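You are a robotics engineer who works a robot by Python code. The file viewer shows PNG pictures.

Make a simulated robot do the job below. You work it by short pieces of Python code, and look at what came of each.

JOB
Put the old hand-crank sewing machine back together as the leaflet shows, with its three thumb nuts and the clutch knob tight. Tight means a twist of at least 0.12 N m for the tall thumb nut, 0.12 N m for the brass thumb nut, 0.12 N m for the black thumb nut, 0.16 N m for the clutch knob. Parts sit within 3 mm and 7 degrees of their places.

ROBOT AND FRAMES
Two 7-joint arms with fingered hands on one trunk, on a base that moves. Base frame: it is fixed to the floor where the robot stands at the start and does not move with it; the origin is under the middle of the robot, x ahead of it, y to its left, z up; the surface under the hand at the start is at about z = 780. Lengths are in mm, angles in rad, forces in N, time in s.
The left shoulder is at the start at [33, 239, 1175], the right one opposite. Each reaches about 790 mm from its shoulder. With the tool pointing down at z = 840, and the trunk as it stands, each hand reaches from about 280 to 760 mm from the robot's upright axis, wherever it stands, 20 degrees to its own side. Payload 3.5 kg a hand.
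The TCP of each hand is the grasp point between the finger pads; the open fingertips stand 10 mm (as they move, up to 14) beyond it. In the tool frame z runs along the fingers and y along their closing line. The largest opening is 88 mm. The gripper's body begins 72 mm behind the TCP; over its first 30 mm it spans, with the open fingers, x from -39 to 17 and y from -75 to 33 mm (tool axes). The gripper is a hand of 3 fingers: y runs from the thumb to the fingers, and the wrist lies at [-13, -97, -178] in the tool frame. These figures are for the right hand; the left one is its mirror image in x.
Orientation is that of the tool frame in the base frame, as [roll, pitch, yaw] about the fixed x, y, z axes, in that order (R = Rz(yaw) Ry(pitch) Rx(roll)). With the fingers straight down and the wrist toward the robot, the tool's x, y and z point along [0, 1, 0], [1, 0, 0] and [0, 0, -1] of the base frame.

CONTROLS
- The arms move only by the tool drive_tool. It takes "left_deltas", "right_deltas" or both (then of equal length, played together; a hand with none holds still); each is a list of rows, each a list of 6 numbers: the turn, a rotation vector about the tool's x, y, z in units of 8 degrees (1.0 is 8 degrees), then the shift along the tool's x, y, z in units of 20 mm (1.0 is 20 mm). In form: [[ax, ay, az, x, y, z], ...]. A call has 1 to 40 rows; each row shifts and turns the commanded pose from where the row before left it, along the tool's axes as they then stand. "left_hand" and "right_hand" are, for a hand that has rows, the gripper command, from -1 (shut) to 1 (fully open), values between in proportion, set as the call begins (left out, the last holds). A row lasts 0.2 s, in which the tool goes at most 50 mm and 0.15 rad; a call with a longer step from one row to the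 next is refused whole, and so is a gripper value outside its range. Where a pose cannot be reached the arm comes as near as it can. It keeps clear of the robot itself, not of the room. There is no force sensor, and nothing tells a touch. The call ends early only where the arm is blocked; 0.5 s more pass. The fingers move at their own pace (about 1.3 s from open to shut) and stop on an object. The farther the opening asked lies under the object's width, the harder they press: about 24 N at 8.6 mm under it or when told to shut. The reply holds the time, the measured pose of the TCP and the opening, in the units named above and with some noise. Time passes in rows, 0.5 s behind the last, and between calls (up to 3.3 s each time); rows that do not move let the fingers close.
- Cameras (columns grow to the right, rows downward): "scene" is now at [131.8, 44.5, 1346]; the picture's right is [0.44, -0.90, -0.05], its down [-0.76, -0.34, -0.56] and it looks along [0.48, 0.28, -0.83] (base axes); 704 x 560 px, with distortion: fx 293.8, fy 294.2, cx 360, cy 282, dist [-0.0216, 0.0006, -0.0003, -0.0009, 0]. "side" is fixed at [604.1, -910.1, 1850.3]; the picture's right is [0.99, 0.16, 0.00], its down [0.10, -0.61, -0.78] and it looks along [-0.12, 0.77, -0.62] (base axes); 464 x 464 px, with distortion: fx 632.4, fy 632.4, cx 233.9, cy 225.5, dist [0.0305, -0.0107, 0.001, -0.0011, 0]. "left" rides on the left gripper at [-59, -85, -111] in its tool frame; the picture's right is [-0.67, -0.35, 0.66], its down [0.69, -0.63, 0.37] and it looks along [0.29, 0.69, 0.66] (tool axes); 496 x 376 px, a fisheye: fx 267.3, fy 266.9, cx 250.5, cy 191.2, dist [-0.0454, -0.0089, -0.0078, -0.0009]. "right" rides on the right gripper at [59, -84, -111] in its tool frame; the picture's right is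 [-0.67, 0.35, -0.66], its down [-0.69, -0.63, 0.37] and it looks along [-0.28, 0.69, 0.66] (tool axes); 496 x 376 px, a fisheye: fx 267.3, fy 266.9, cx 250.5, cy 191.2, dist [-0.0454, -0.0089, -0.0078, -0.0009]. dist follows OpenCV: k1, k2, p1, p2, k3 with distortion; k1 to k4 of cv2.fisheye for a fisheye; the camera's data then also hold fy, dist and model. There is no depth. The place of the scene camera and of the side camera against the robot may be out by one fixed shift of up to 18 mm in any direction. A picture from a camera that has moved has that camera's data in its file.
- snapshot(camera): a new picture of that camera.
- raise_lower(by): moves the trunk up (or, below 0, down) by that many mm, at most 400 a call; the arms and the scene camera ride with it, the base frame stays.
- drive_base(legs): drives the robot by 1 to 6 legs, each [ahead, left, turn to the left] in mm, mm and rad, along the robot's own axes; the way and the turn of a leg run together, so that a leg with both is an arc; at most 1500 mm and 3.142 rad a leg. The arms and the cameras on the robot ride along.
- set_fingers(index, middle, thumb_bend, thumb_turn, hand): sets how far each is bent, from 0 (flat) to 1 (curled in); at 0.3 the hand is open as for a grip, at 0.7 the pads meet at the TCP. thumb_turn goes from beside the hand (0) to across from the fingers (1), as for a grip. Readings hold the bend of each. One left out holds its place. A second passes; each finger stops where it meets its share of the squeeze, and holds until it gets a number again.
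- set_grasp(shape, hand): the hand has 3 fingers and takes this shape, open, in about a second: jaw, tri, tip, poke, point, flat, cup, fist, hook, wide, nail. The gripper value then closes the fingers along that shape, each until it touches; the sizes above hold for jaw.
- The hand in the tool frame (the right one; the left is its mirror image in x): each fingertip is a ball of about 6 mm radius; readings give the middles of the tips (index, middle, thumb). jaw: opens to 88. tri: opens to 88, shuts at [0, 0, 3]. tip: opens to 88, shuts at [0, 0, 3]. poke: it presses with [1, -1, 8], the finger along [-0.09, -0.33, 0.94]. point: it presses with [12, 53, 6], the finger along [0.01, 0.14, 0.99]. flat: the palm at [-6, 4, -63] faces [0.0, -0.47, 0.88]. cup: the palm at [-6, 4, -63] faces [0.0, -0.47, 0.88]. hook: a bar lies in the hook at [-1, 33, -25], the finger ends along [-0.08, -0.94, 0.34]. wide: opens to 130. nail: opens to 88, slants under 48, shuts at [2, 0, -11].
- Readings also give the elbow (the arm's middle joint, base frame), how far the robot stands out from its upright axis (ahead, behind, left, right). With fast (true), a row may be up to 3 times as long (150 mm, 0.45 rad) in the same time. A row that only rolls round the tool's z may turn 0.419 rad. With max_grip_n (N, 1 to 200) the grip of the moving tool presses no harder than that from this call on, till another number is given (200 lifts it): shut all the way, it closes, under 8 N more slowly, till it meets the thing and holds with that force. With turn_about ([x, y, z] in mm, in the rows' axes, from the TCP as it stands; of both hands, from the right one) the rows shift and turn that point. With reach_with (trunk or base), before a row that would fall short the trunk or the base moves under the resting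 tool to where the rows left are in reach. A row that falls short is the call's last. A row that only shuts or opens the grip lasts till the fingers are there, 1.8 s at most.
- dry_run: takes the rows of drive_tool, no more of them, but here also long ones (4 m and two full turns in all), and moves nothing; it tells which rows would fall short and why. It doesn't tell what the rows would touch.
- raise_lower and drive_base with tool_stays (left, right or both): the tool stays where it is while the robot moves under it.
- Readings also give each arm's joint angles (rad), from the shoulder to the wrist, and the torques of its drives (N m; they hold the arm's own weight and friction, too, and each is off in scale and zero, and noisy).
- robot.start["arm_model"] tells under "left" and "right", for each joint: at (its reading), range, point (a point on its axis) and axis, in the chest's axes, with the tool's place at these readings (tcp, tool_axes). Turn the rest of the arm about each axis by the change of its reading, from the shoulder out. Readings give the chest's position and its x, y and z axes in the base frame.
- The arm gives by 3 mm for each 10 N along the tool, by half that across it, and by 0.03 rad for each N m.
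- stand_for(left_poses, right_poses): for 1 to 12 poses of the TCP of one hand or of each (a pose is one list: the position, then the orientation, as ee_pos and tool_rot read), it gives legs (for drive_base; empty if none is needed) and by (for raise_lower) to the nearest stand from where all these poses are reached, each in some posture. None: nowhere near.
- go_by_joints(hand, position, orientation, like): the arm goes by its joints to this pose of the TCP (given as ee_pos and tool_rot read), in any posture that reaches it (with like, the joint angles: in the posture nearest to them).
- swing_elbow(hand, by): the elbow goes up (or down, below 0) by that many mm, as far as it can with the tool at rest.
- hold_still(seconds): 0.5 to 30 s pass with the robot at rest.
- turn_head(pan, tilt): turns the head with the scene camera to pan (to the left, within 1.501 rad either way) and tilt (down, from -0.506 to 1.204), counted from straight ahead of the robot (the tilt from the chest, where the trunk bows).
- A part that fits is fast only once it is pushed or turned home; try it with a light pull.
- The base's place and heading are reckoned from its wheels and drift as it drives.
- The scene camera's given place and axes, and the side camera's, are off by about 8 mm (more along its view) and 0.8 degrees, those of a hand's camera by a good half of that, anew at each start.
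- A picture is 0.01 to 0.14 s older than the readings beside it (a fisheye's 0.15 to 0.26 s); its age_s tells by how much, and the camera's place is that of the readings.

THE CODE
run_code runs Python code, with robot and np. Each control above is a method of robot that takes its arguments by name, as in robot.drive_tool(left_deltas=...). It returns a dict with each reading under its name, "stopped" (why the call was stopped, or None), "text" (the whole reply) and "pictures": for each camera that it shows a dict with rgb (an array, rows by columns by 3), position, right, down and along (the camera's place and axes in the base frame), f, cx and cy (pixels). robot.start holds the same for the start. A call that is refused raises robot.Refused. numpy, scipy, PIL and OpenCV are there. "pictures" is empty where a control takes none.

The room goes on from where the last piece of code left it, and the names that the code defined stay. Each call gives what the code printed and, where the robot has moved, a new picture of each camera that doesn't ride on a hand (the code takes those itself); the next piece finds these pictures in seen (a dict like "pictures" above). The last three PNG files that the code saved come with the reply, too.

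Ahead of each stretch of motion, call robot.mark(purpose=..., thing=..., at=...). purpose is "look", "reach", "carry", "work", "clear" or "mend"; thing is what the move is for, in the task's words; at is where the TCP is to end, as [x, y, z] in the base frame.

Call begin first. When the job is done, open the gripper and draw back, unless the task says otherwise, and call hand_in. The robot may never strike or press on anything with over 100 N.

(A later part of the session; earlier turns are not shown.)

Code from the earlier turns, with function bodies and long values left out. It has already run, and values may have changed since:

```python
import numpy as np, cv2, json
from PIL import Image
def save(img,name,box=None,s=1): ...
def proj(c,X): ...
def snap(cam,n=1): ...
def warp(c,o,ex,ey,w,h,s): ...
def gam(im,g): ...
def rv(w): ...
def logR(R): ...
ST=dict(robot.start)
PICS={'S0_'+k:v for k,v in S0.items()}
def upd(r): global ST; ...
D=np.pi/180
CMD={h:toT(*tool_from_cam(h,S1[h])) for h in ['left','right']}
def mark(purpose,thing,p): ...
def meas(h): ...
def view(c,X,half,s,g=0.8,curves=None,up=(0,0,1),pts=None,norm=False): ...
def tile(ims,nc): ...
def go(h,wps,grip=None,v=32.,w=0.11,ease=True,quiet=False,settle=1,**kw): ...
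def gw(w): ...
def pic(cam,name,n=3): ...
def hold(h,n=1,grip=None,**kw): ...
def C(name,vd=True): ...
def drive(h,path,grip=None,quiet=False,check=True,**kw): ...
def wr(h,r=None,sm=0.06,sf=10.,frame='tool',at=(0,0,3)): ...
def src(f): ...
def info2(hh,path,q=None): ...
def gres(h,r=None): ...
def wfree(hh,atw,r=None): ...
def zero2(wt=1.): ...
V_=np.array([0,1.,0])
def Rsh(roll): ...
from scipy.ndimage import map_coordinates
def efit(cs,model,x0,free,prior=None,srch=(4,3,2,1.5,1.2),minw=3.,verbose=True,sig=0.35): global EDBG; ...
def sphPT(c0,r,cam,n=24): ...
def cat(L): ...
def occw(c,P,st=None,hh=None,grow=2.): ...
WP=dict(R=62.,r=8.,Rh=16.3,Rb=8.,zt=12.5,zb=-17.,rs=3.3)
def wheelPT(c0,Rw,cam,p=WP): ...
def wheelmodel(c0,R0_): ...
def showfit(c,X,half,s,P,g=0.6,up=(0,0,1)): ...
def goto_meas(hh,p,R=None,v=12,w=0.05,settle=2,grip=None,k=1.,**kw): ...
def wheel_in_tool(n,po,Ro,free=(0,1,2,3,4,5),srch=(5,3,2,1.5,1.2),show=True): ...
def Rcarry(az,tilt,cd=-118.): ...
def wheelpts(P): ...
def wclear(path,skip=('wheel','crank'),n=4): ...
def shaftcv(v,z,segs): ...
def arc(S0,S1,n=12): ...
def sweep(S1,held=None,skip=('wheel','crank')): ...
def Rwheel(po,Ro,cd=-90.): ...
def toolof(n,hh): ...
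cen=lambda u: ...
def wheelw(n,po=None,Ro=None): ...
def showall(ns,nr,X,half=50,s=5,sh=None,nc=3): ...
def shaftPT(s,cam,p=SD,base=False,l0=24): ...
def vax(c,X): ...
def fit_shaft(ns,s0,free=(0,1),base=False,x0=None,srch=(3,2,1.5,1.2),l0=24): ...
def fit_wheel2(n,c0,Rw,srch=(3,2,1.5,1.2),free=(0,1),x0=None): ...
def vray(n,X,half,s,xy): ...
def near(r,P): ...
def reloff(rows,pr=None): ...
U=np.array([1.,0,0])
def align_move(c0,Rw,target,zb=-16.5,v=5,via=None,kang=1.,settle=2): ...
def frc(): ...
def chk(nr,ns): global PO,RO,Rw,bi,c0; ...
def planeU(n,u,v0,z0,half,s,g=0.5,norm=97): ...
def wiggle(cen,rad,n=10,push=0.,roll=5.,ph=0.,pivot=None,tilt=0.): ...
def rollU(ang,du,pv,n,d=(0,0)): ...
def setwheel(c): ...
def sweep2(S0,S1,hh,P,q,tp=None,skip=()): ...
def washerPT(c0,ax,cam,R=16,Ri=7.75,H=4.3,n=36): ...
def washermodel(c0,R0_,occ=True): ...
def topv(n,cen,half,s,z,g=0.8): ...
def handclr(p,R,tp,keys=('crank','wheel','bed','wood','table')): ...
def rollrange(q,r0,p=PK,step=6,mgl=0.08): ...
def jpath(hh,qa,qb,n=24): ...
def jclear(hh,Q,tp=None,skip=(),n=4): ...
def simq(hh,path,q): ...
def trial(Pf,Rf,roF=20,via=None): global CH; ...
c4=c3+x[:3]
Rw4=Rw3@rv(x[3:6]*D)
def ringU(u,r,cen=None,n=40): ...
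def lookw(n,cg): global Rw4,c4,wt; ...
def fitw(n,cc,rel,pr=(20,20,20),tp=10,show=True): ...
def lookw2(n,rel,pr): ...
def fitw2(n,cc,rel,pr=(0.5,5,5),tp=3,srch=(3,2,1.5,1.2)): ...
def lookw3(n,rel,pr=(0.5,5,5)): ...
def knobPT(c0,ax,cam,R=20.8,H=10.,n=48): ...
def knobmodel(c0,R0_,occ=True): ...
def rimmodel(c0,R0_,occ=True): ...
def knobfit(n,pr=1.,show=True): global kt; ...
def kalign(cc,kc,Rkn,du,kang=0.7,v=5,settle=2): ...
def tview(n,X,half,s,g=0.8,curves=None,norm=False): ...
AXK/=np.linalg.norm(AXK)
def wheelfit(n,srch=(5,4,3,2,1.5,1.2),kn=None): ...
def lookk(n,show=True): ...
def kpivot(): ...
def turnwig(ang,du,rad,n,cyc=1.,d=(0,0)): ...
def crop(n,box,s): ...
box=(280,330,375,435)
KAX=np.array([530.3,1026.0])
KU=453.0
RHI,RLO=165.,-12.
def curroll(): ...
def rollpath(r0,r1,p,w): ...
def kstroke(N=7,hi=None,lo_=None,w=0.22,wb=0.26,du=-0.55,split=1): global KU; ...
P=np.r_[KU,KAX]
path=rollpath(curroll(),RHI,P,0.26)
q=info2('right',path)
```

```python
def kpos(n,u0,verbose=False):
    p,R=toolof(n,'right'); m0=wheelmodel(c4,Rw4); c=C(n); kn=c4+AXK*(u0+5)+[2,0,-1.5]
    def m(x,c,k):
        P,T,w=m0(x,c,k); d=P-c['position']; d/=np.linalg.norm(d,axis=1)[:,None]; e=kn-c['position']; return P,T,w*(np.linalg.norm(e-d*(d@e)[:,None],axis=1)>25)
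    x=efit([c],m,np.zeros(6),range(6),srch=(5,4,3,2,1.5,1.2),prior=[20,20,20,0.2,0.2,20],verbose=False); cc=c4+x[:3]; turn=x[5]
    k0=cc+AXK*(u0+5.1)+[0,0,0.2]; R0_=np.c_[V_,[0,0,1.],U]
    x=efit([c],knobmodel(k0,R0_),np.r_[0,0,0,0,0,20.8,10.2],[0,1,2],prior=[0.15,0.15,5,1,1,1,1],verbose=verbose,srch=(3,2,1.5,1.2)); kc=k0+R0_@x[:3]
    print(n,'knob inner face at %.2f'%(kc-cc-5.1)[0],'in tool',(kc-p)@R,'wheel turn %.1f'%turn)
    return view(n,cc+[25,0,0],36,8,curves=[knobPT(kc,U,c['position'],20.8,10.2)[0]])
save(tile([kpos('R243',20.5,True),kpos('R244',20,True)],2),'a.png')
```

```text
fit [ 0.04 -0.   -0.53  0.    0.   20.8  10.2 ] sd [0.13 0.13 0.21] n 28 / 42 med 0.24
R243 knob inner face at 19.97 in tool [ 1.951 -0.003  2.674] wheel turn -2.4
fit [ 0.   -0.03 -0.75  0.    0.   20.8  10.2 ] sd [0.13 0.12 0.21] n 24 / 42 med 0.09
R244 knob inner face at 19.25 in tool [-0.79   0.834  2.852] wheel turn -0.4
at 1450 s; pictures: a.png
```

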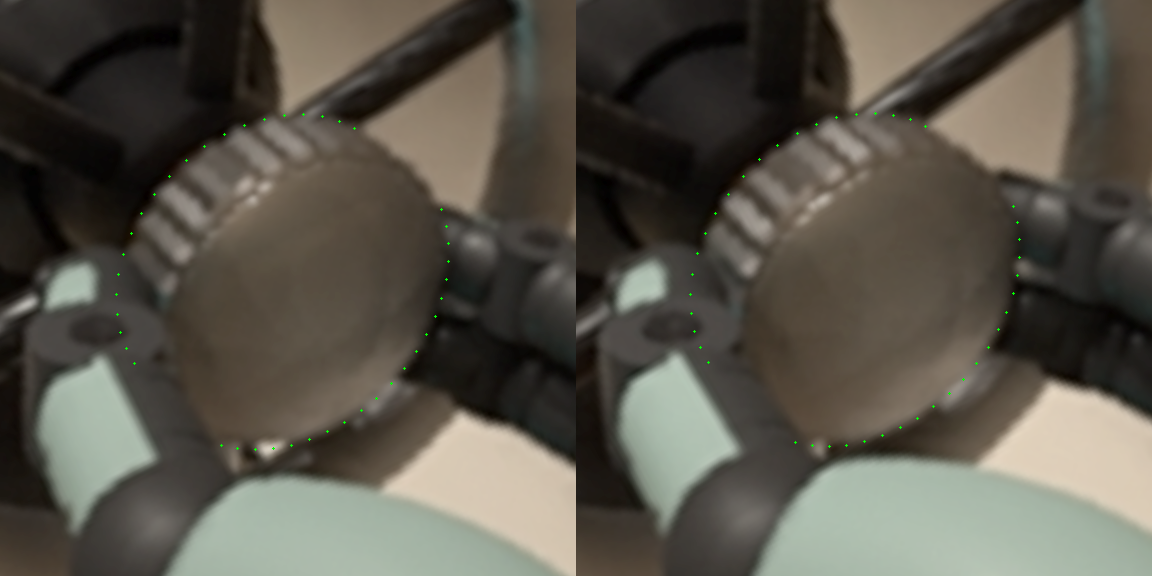

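```python
RLO=-8.; uk=19.25; ims=[]
def kmeas(n):
    global uk
    import io,contextlib
    pic('right',n,4); b=io.StringIO()
    with contextlib.redirect_stdout(b): im=kpos(n,uk-0.5)
    s=b.getvalue(); print(s.strip()); u=float(s.split('face at ')[1].split()[0]); d=uk-u; uk=u; ims.append(im); return d
for i in range(4):
    kstroke(du=-0.62); d=kmeas('R%d'%(245+i))
    if d<0.2: break
save(tile(ims,2),'a.png')
```

```text
t 1456.1 q [1.037, 0.707, -0.621, 0.801, -1.421, 2.529, -0.803] open [-1.7 -0.4  1.6] -0.035 | grip 36.0 [[7.2, 23.0, 2.9], [-8.5, 23.2, 3.5], [0.1, -25.4, 1.7]] [-1.9 -1.9  1.4] -0.053
   roll -8 34.0 [[8.3, 22.5, 3.2], [-7.0, 23.1, 3.6], [0.6, -24.5, 2.9]] [-3.7  3.6  1.5] [-0.026  0.005  0.093] q [0.576, 1.232, -0.693, 1.944, 0.246, 0.07, 2.615]
R245 knob inner face at 18.96 in tool [-1.113  0.36   2.31 ] wheel turn -1.6
t 1465.3 q [1.033, 0.703, -0.613, 0.803, -1.424, 2.524, -0.799] open [-4.1  0.9  1.6] 0.153 | grip 34.8 [[7.3, 23.0, 2.8], [-8.0, 24.6, 3.3], [-0.3, -25.2, 2.4]] [-3.4 -0.4  1.2] 0.05
   roll -8 32.7 [[8.6, 23.3, 3.1], [-7.7, 23.8, 4.0], [-0.1, -24.7, 2.8]] [-4.2  2.8  1.2] [-0.018  0.011 -0.024] q [0.572, 1.232, -0.689, 1.95, 0.183, 0.063, 2.686]
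R246 knob inner face at 18.37 in tool [-1.118  0.365  1.784] wheel turn -2.5
t 1474.8 q [1.031, 0.709, -0.621, 0.808, -1.414, 2.512, -0.798] open [-1.7 -0.4  1.3] 0.015 | grip 35.7 [[6.8, 22.7, 4.3], [-6.7, 23.7, 3.1], [-0.3, -25.2, 1.9]] [-1.5 -1.   2.2] -0.028
   roll -8 34.9 [[7.7, 23.1, 2.8], [-7.8, 22.2, 3.4], [-0.3, -25.2, 1.9]] [-2.7  2.5 -0.6] [-0.018  0.013 -0.034] q [0.574, 1.229, -0.693, 1.948, 0.244, 0.063, 2.62]
R247 knob inner face at 17.83 in tool [-0.309 -0.055  2.285] wheel turn -3.1
t 1484.8 q [1.03, 0.705, -0.609, 0.815, -1.417, 2.513, -0.787] open [-1.2 -0.8  1.5] -0.034 | grip 34.2 [[7.2, 22.6, 2.1], [-8.7, 22.2, 2.6], [-0.2, -26.1, 1.6]] [-1.5 -2.8  1.7] -0.056
   roll -8 34.1 [[7.2, 22.6, 2.1], [-8.2, 22.7, 2.9], [-1.0, -26.2, 2.1]] [-3.8  4.2 -2.9] [-0.011  0.012 -0.016] q [0.576, 1.232, -0.691, 1.953, 0.211, 0.058, 2.658]
R248 knob inner face at 17.33 in tool [-0.711 -0.44   1.925] wheel turn -2.7
at 1488 s; pictures: scene, side, a.png
```

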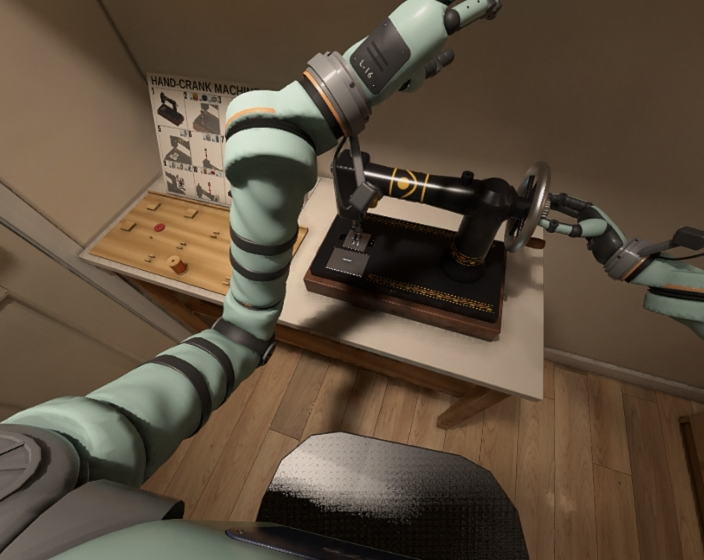

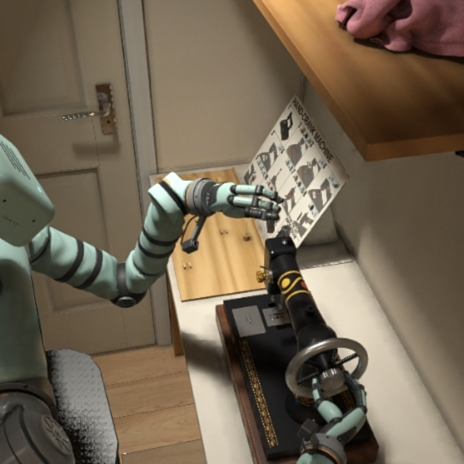

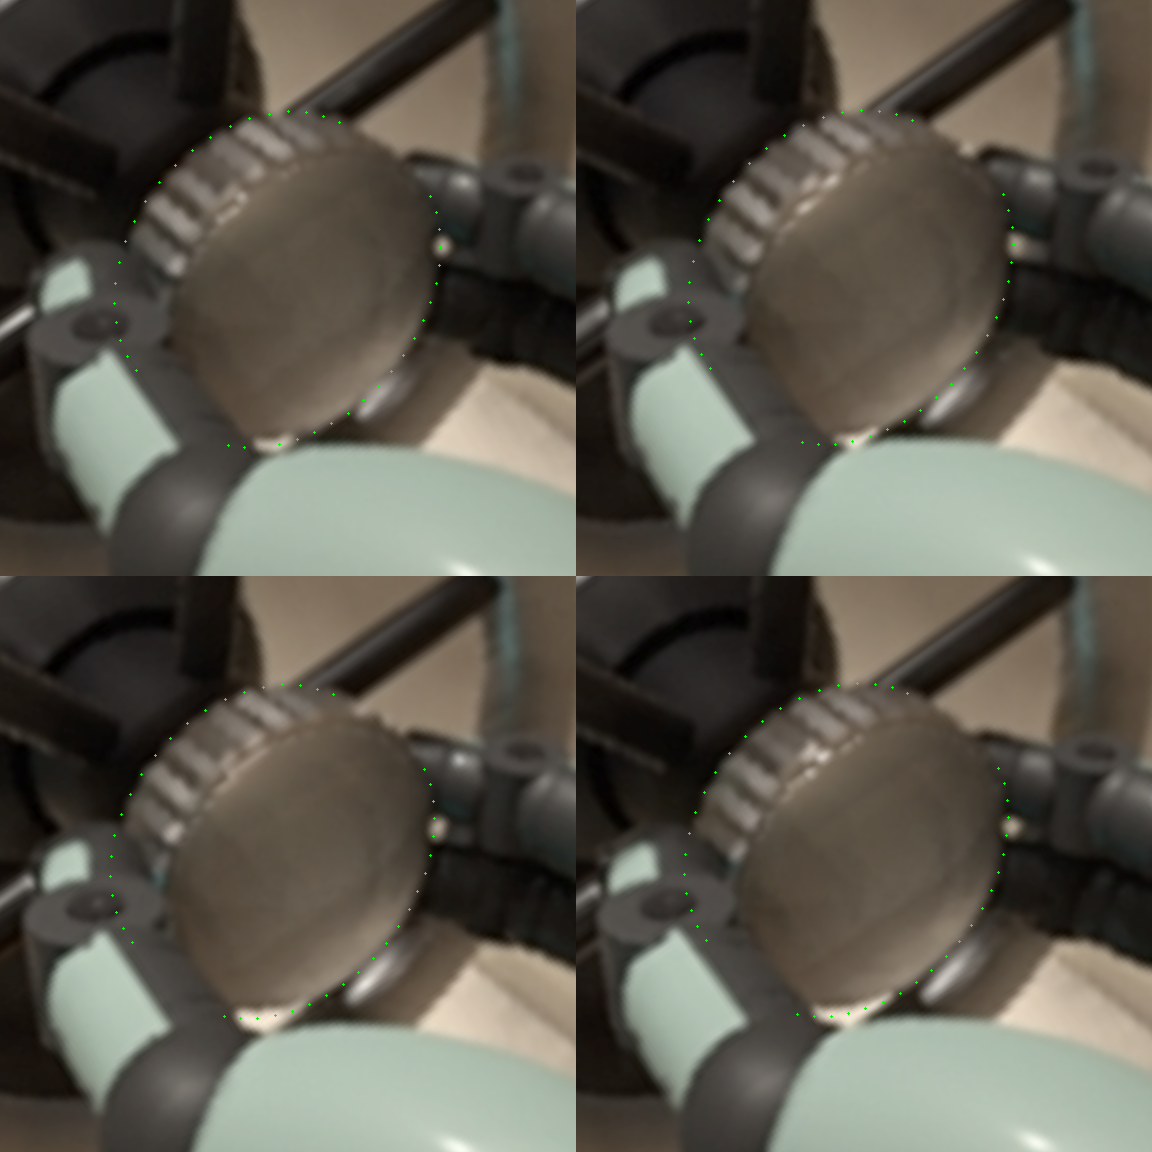

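```python
pic('side','D13',8); pic('scene','S83',6)
def wang(n):
    c=C(n); m0=wheelmodel(c4,Rw4)
    def m(x,c,k):
        P,T=wheelPT(c4+x[:3],Rw4@rv(x[3:6]*D),c['position'],WP); return P,T,np.ones(len(P))
    x=efit([c],m,np.zeros(6),range(6),srch=(8,5,4,3,2,1.5,1.2),prior=[20,20,20,1,1,20]); return x
for n in ['D11','D12','D13']: x=wang(n)
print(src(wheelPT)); print(Rw4)
def spoke(n,x):
    c=C(n); o=c4+x[:3]; return gam(warp(c,o+[0,-80,80],V_,np.array([0,0,-1.]),160,160,3),0.6)
save(tile([spoke(n,x) for n in ['D11','D12','D13']],3),'a.png')
```

```text
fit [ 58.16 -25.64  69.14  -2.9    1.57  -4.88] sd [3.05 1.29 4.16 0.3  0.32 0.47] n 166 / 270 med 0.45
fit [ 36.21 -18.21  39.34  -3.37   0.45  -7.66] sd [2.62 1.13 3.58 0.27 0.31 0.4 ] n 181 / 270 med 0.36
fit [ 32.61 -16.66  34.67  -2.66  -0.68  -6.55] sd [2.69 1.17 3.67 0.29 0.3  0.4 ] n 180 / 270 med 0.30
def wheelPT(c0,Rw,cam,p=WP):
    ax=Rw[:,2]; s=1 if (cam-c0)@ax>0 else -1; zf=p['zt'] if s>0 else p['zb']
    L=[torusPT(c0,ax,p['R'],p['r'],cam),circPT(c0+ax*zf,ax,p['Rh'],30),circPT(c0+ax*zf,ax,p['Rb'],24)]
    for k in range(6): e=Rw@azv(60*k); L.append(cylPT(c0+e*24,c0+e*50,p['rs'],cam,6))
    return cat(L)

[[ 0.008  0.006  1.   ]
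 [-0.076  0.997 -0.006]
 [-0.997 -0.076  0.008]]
at 1488 s; pictures: a.png
```

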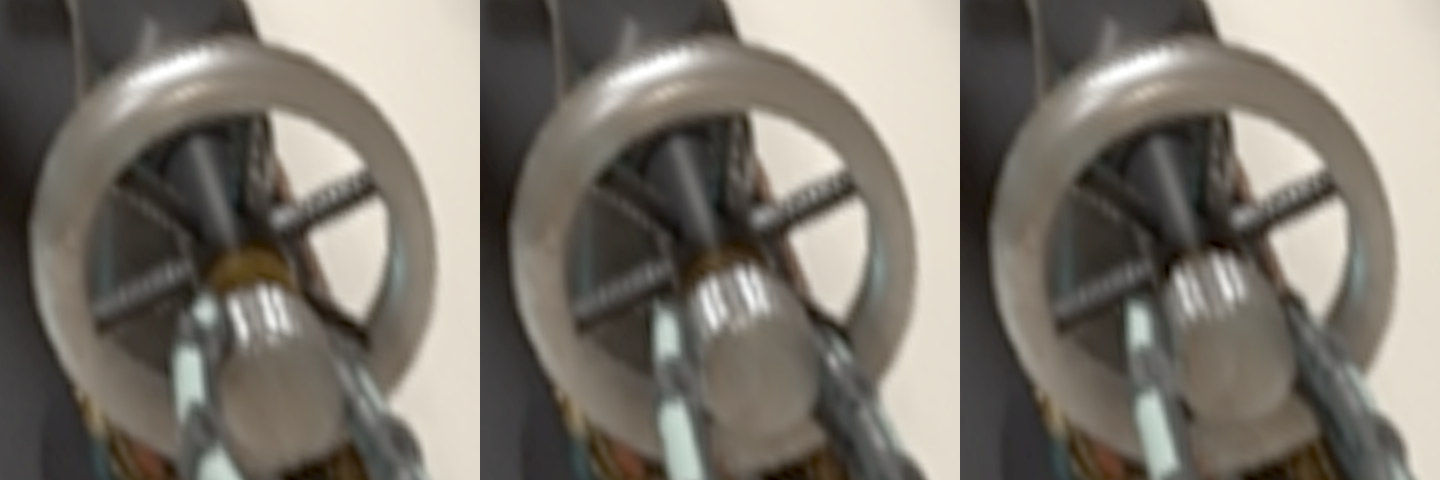

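```python
XW=wang('D13')
def spokeang(n,ref='D11'):
    """turn of the wheel against picture ref, from the spokes in the fixed side camera"""
    out=[]
    for nn in (ref,n):
        c=C(nn); c=dict(c); c0=C('D13')
        for k in ('position','right','down','along'): c[k]=c0[k]
        o=c4+XW[:3]; a=np.arange(-25,25.01,0.25); rr=np.arange(36,50,1.); pr=[]
        for base in (25,205):
            A,Rr=np.meshgrid((base+a)*D,rr); X=o+np.stack([0*A,Rr*np.cos(A),Rr*np.sin(A)],-1).reshape(-1,3); q=proj(c,X)
            pr.append(map_coordinates(c['rgb'].astype(float).mean(2),[q[:,1],q[:,0]],order=3).reshape(A.shape).mean(0))
        out.append(pr)
    res=[]
    for k in range(2):
        f,g=np.gradient(out[0][k]),np.gradient(out[1][k]); sc=[np.corrcoef(f[60:141],g[60+s:141+s])[0,1] for s in range(-55,56)]; res.append(((np.argmax(sc)-55)*0.25,round(max(sc),2)))
    return res
print(spokeang('D12'),spokeang('D13'))
mark('work','handwheel',np.r_[KU,KAX])
P=np.r_[KU,KAX]; p,R=CMD['right']
drive('right',[(p,R),(p,R),(P,Rsh(curroll()))]+rollpath(curroll(),60,P,0.2)+[(P,Rsh(60))],grip=1,max_grip_n=200)
print(ST['right_fingertips']); pic('side','D14',6); print(spokeang('D14')); pic('right','R249',3)
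save(tile([spoke('D14',XW),view('R249',c4+[35,0,-40],60,4)],2),'a.png')
```

```text
fit [ 32.61 -16.66  34.67  -2.66  -0.68  -6.55] sd [2.69 1.17 3.67 0.29 0.3  0.4 ] n 180 / 270 med 0.30
[(np.float64(0.0), np.float64(1.0)), (np.float64(0.0), np.float64(1.0))] [(np.float64(0.0), np.float64(1.0)), (np.float64(0.0), np.float64(1.0))]
right t 1495.4 pos [ 448.736  531.35  1024.5  ] err [-1.234  1.05  -1.5  ] rot err deg [-0.195  0.188  0.097] w 82.5 q [0.463, 0.686, -0.316, 1.478, -0.393, 1.021, 1.459] elb [732. 226. 948.] chest z 1165.3
[[6.7, 49.3, 3.0], [-6.8, 49.3, 4.5], [0.6, -50.4, 1.2]]
[(np.float64(0.5), np.float64(0.76)), (np.float64(0.0), np.float64(1.0))]
at 1495 s; pictures: scene, side, a.png
```

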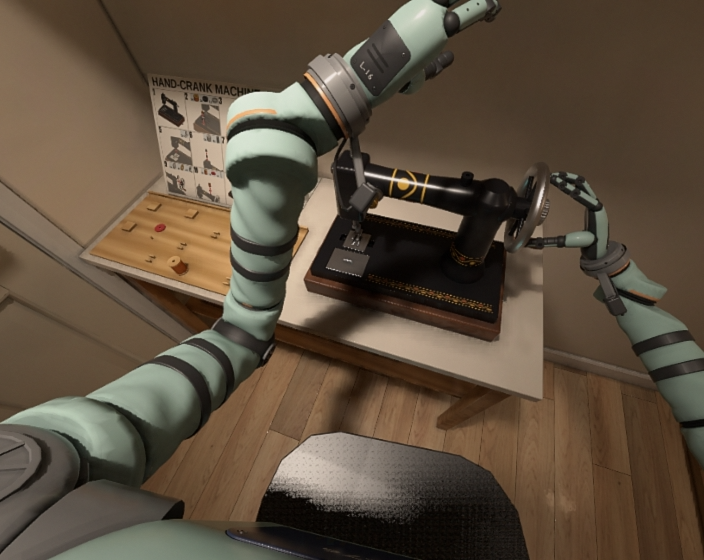

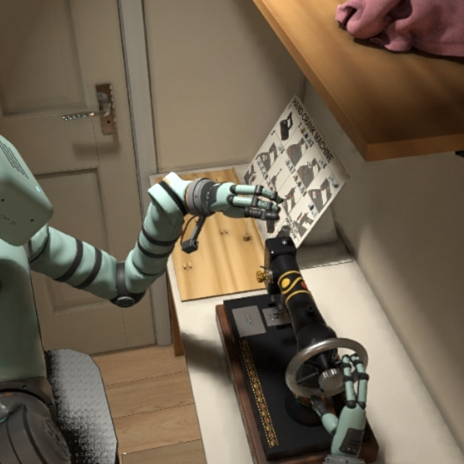

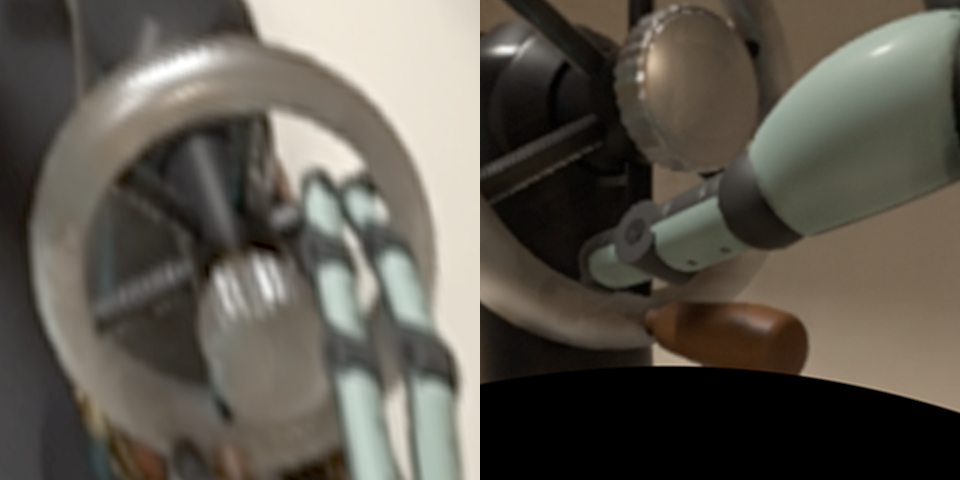

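```python
r=60; k=0
for dr in (10,3,3,3,3,3):
    path=[(P,Rsh(r+dr*s)) for s in ((0.4,0.8,1.) if dr>5 else (0.5,1.))]; drive('right',path,quiet=True); r+=dr
    pic('side','D15',5); a=spokeang('D15'); print(r,a,ST['right_fingertips'][2],wr('right',frame='table')[0])
    if a[1][0]>0.9: break
pic('right','R250',3)
save(tile([spoke('D15',XW),view('R250',c4+[35,0,-40],60,4)],2),'a.png')
```

```text
70 [(np.float64(-0.75), np.float64(0.88)), (np.float64(0.0), np.float64(1.0))] [0.6, -50.4, 1.2] [-1.1  0.9  2.6]
73 [(np.float64(-0.5), np.float64(0.94)), (np.float64(0.0), np.float64(1.0))] [0.6, -50.4, 1.2] [-0.1  0.6  2.1]
76 [(np.float64(0.0), np.float64(0.97)), (np.float64(0.0), np.float64(1.0))] [0.6, -50.4, 1.2] [-1.2  0.8  2.5]
79 [(np.float64(0.0), np.float64(0.98)), (np.float64(0.25), np.float64(1.0))] [0.3, -50.1, 0.4] [-0.7  0.5  2.6]
82 [(np.float64(0.0), np.float64(0.99)), (np.float64(0.25), np.float64(1.0))] [-0.7, -48.8, 1.4] [-1.   0.3  3.4]
85 [(np.float64(0.0), np.float64(1.0)), (np.float64(0.75), np.float64(1.0))] [0.4, -49.4, 0.6] [-1.2  0.3  3.3]
at 1500 s; pictures: scene, side, a.png
```

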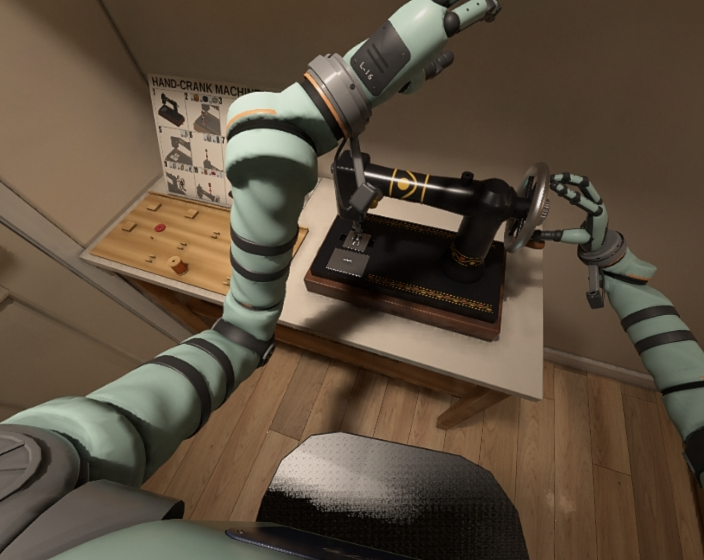

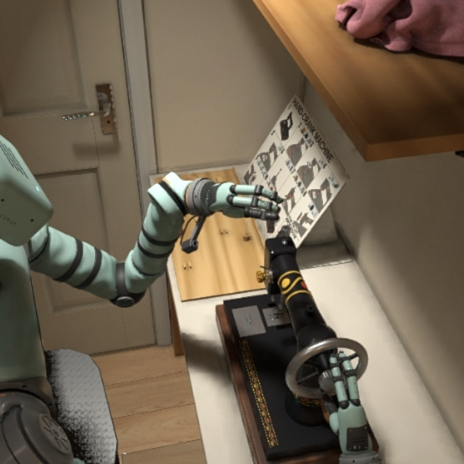

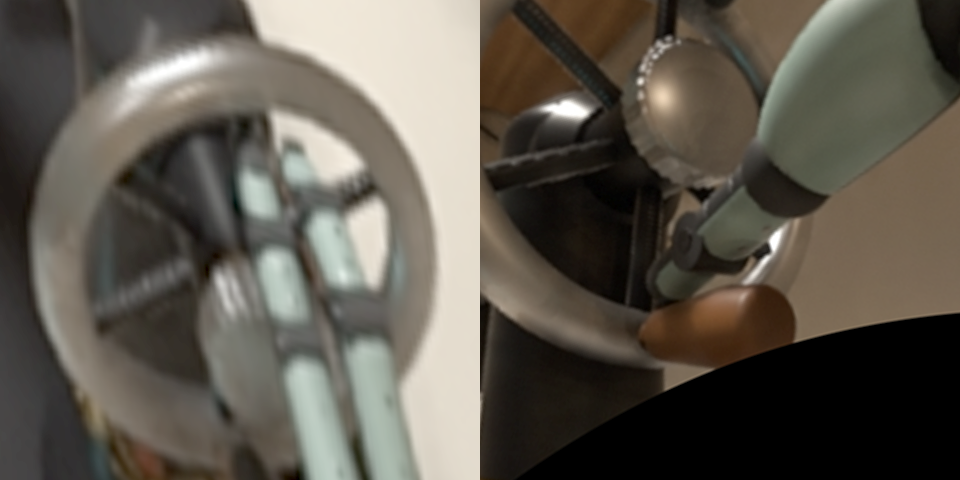

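```python
mark('work','clutch knob',np.r_[KU,KAX]); KU+=0.5; ims=[]
for i in range(2):
    kstroke(du=-0.5); d=kmeas('R%d'%(251+i))
    if d<0.25: break
save(tile(ims,2),'a.png')
```

```text
t 1505.3 q [1.044, 0.705, -0.637, 0.789, -1.421, 2.534, -0.82] open [-0.8 -0.9  1.3] -0.016 | grip 36.0 [[7.1, 23.4, 2.9], [-7.7, 24.0, 3.3], [-0.3, -24.3, 2.0]] [-4.1  0.4  1.2] 0.086
   roll -8 35.3 [[6.7, 22.5, 3.1], [-6.6, 23.2, 2.8], [0.1, -25.1, 1.8]] [-3.1  1.8  2.1] [-0.019  0.005  0.09 ] q [0.588, 1.232, -0.703, 1.944, 0.25, 0.065, 2.616]
R251 knob inner face at 16.69 in tool [-1.106  0.028  2.556] wheel turn -3.6
t 1514.5 q [1.042, 0.7, -0.625, 0.791, -1.428, 2.529, -0.815] open [-2.1 -0.1  1.8] -0.022 | grip 36.3 [[6.9, 23.5, 2.0], [-6.5, 24.1, 3.1], [0.4, -24.2, 2.7]] [-2.7 -0.5  1.1] 0.015
   roll -8 35.1 [[7.7, 24.0, 3.4], [-6.5, 24.1, 3.1], [0.4, -24.2, 2.7]] [-3.6  2.5  1.7] [-0.026  0.005 -0.017] q [0.585, 1.229, -0.7, 1.941, 0.159, 0.072, 2.698]
R252 knob inner face at 16.01 in tool [-1.398  0.291  2.928] wheel turn -3.4
at 1518 s; pictures: scene, side, a.png
```

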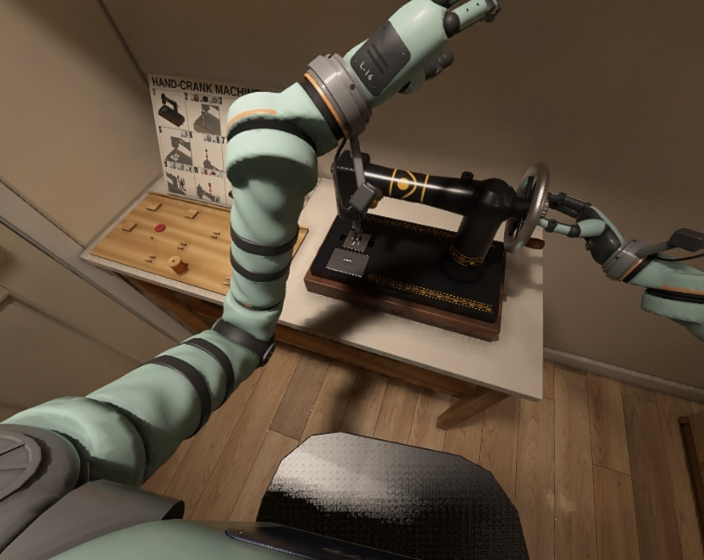

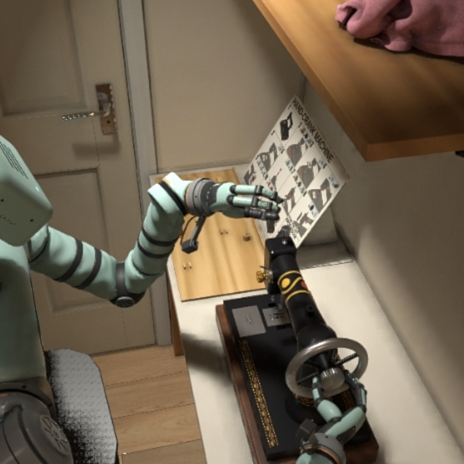

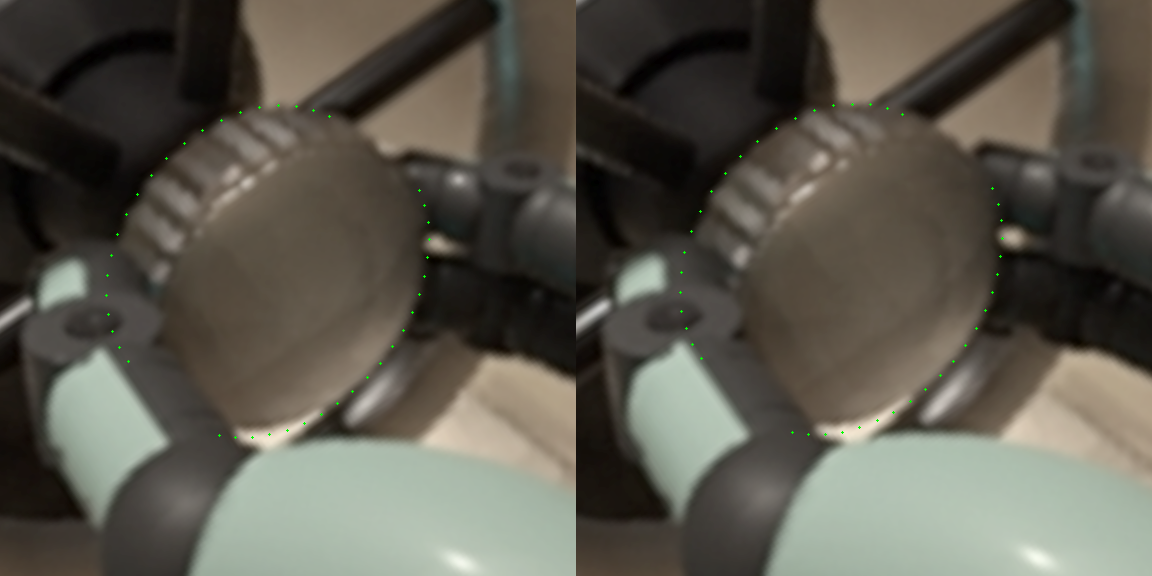

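```python
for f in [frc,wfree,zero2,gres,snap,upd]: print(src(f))
a=[]
for i in range(3):
    r=robot.snapshot(camera='side'); a.append({k:v for k,v in r.items() if 'right' in k and 'torq' in k})
print(a, [k for k in r if k!='text'][:30])
```

```text
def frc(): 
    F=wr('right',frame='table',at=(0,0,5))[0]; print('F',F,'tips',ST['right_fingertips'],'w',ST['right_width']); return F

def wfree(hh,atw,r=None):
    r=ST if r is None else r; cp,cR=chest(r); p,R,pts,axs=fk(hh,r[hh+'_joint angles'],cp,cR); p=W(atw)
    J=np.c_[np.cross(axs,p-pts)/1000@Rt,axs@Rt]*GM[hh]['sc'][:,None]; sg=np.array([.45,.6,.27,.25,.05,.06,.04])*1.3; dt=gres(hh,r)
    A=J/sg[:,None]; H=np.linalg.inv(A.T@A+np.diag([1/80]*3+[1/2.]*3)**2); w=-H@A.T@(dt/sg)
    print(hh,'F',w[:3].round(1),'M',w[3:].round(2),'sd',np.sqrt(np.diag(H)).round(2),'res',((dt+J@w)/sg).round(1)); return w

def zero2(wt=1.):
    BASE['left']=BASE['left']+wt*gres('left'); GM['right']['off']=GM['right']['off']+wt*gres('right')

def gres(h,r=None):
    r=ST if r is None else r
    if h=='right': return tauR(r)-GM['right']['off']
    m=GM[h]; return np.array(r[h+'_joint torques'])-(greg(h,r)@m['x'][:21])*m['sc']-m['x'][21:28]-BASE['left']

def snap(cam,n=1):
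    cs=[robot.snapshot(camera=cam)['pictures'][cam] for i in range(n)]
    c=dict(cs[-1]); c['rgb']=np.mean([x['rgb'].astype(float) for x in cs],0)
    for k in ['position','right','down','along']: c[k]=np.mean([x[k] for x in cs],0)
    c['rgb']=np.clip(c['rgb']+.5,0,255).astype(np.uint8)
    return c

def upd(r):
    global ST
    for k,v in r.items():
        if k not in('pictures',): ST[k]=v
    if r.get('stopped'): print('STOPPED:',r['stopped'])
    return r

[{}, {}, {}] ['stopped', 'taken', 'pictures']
at 1518 s; pictures: none, as the robot has not moved
```

```python
ims=[]
r0=curroll(); P=np.r_[KU,KAX]; p,R=CMD['right']
drive('right',[(p,R),(p,R),(P,Rsh(r0))]+rollpath(r0,RHI,P,0.26),grip=gw(48),max_grip_n=200,quiet=True); print(wr('right',frame='table'))
hold('right',2,grip=-1,max_grip_n=8,quiet=True); print(ST['right_width'],ST['right_fingertips'],wr('right',frame='table'))
def kturn(da,w=0.2,name=None,d=(0,0,0)):
    a=curroll(); P_=CMD['right'][0]+np.array(d,float); drive('right',rollpath(a,a-da,P_,w),quiet=True); f=wr('right'); t=np.array(ST['right_fingertips'])
    print('roll %.0f'%(a-da),'w',ST['right_width'],t.tolist(),'F',f[0],'M',f[1],'rot err',(logR(meas('right')[1]@CMD['right'][1].T)/D).round(2))
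    if name: pic('right',name,3); ims.append(tview(name,[0,0,3],34,6,norm=99.5))
    return f,t
pic('right','R253',3); ims.append(tview('R253',[0,0,3],34,6,norm=99.5))
for i in range(4):
    f,t=kturn(42,name='R254_%d'%i)
    if t[2][0]<-2.5 or t[2][0]>2.5 or ST['right_width']<31 or abs(f[1][2])>0.16: break
save(tile(ims,3),'a.png')
```

```text
(array([-1.4, -0.5,  1.5]), array([-0.001, -0.019, -0.013]), 0.062)
36.3 [[8.4, 23.6, 2.3], [-7.5, 24.2, 2.7], [0.0, -23.6, 2.0]] (array([-2. , -0.5,  2.7]), array([-0.005, -0.003, -0.025]), 0.062)
roll 123 w 35.1 [[6.8, 23.7, 3.3], [-7.4, 22.7, 3.2], [0.0, -23.6, 2.0]] F [-0.8  2.4  0.8] M [-0.009 -0.02  -0.003] rot err [-0.17 -0.06  0.23]
roll 81 w 33.2 [[6.8, 23.7, 3.3], [-7.0, 22.6, 3.4], [-3.7, -24.2, 2.4]] F [-2.6  1.1  1.3] M [-0.025  0.003 -0.135] rot err [-0.11  0.04  0.37]
at 1527 s; pictures: scene, side, a.png
```

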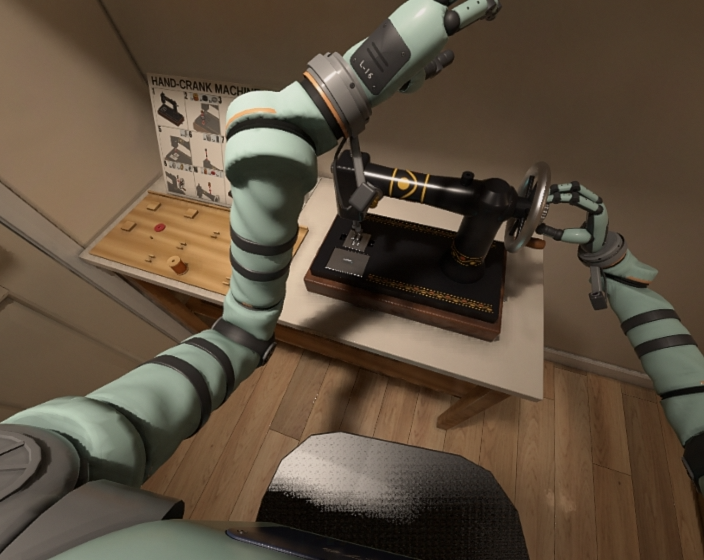

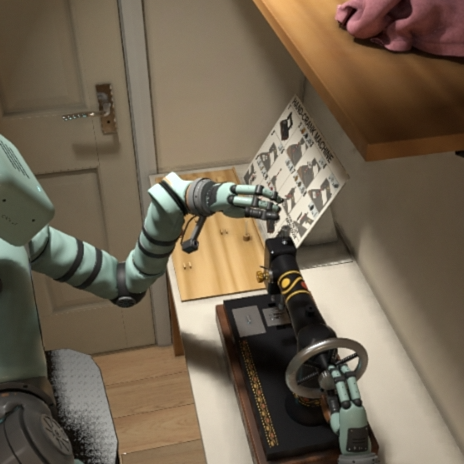

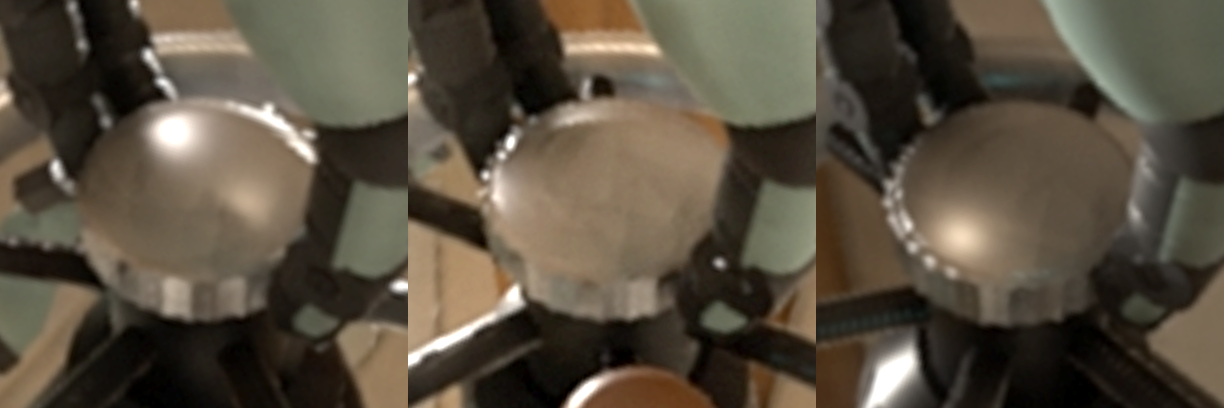

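```python
hold('right',1,max_grip_n=16,quiet=True); print(ST['right_width'],ST['right_fingertips'],wr('right'))
KT=[]
def kstep(da,dx,name=None):
    a=curroll(); p,R=CMD['right']; drive('right',[(p+R[:,0]*dx*s,Rsh(a-da*s)) for s in (0.5,1.)],quiet=True); f=wr('right'); t=np.array(ST['right_fingertips']); KT.append((a-da,f,t))
    print('roll %.0f'%(a-da),'w',ST['right_width'],t.tolist(),'F',f[0],'M',f[1],'rot err',(logR(meas('right')[1]@CMD['right'][1].T)/D).round(2))
    if name: pic('right',name,3); ims.append(tview(name,[0,0,3],34,6,norm=99.5))
    return f,t
ims=[]
for i in range(5):
    f,t=kstep(3.5,-0.7,name='R255_%d'%i)
    if t[2][0]<-7 or ST['right_width']<28 or f[1][2]<-0.3: break
save(tile(ims,3),'a.png')
```

```text
32.8 [[6.8, 23.7, 3.3], [-7.0, 22.6, 3.4], [-2.5, -23.0, 2.3]] (array([-4.1,  1.2,  1.4]), array([-0.038,  0.001, -0.215]), 0.058)
roll 78 w 30.8 [[7.1, 21.4, 2.9], [-8.3, 21.3, 2.8], [-0.9, -24.1, 1.5]] F [-2.3  0.9 -0.3] M [-0.026 -0.019 -0.193] rot err [ 0.24 -0.12  0.29]
roll 74 w 31.1 [[7.1, 21.4, 2.9], [-8.3, 21.3, 2.8], [-2.1, -23.8, 2.5]] F [-3.2  0.7  1.2] M [-0.042 -0.006 -0.316] rot err [ 0.24 -0.01  0.44]
at 1529 s; pictures: scene, side, a.png
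```

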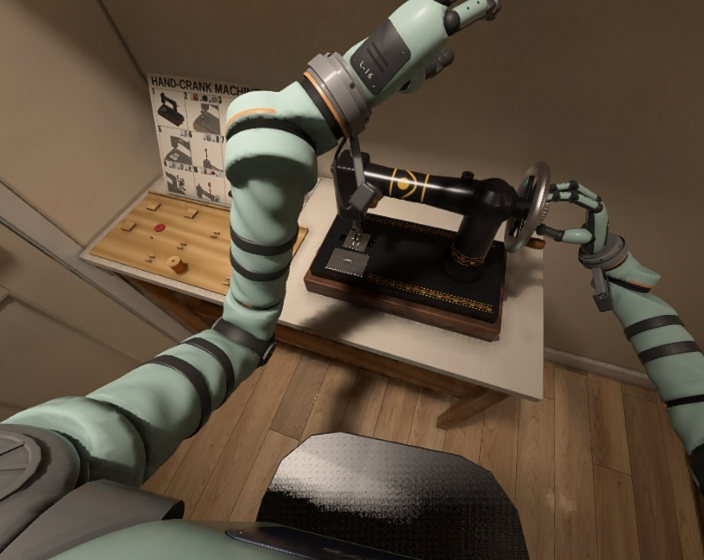

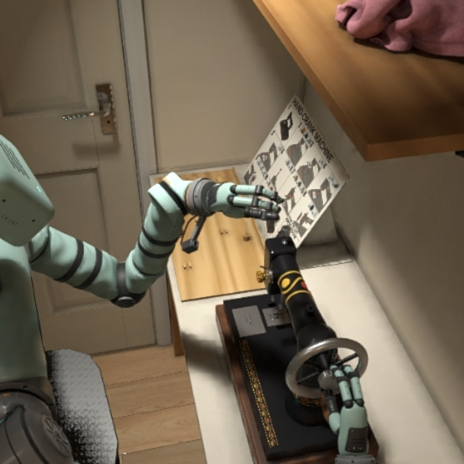

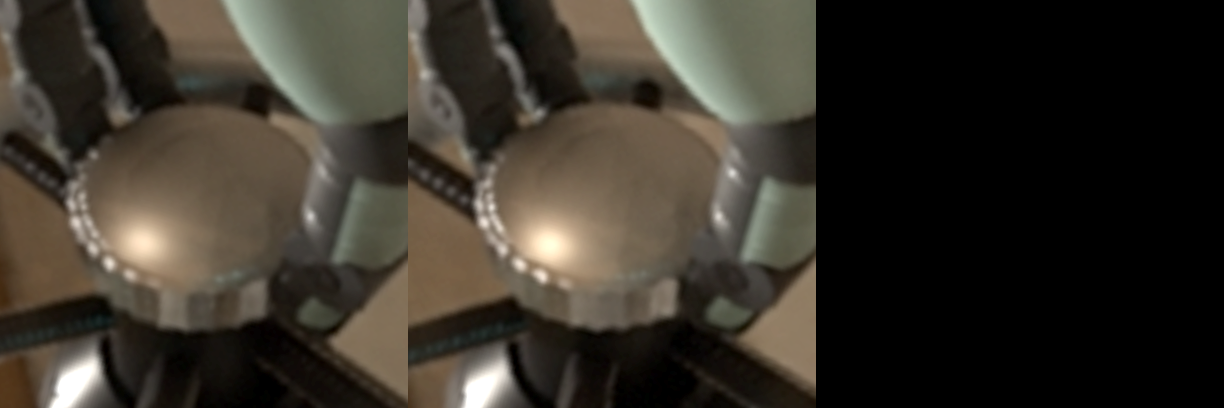

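```python
for i in range(4):
    f,t=kstep(3.5,-0.2,name='R256_%d'%i)
    if t[2][0]<-7 or ST['right_width']<27 or (i>0 and f[1][2]+KT[-2][1][1][2]<-0.7): break
save(tile(ims,3),'a.png')
```

```text
roll 70 w 31.0 [[7.1, 21.4, 2.9], [-8.3, 21.3, 2.8], [-0.7, -23.9, 2.3]] F [-1.1  1.2  0. ] M [-0.062  0.013 -0.28 ] rot err [ 0.19 -0.01  0.38]
roll 67 w 31.1 [[7.1, 21.4, 2.9], [-8.3, 21.3, 2.8], [-0.7, -23.9, 2.3]] F [-1.9  1.1  1.1] M [-0.042 -0.02  -0.302] rot err [ 0.31 -0.17  0.33]
roll 64 w 31.4 [[7.1, 21.4, 2.9], [-8.3, 21.3, 2.8], [-0.7, -23.9, 2.3]] F [-3.8 -0.7  0.5] M [-0.046  0.014 -0.311] rot err [0.09 0.04 0.24]
roll 60 w 30.8 [[7.1, 21.4, 2.9], [-8.3, 21.3, 2.8], [-2.4, -24.2, 1.5]] F [-3.9  0.8  3.1] M [-0.036 -0.003 -0.441] rot err [ 0.61 -0.16  0.18]
at 1532 s; pictures: scene, side, a.png
```

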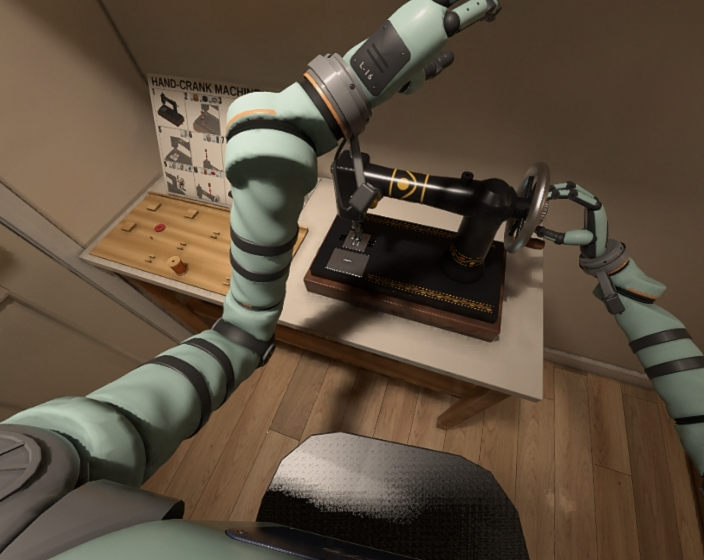

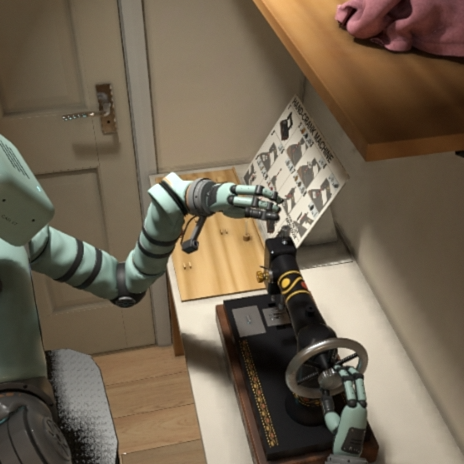

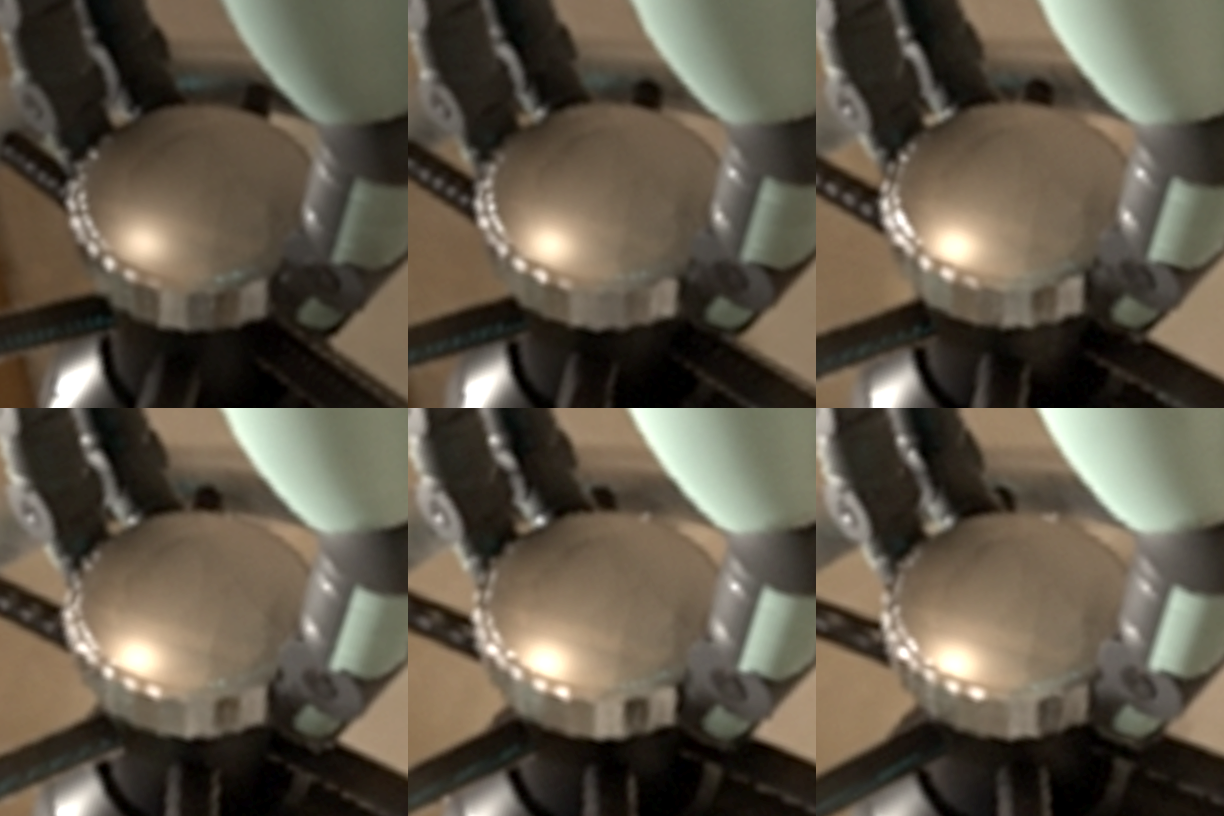

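```python
p,R=CMD['right']
mark('clear','clutch knob',p+[60,0,0])
hold('right',2,grip=gw(52),max_grip_n=200,quiet=True); print(ST['right_width'],wr('right'))
go('right',[(p+[58,0,4],Rsh(45))],v=18,w=0.08,settle=1); print(wr('right'))
pic('side','D16',6); print(spokeang('D16'))
pic('right','R257',4); im=kpos('R257',15.6,True)
pic('scene','S84',6)
save(tile([im,view('S84',c4+[15,0,0],45,6.4)],2),'a.png')
```

```text
51.9 (array([0.6, 2.1, 0.5]), array([-0.044,  0.   , -0.059]), 0.059)
right t 1535.2 pos [ 505.464  533.723 1028.   ] err [-2.006  1.304 -1.45 ] rot err deg [-0.321  0.031  0.231] w 51.9 q [0.367, 0.84, -0.267, 1.557, -0.311, 0.901, 1.763] elb [778. 199. 968.] chest z 1164.2
(array([0.6, 2.3, 0.3]), array([-0.046,  0.01 , -0.031]), 0.06)
[(np.float64(0.0), np.float64(1.0)), (np.float64(0.5), np.float64(1.0))]
fit [ 0.06  0.04  0.02  0.    0.   20.8  10.2 ] sd [0.14 0.11 0.31] n 41 / 42 med 0.20
R257 knob inner face at 15.62 in tool [-0.409 -2.869 59.092] wheel turn -0.8
at 1535 s; pictures: scene, side, a.png
```

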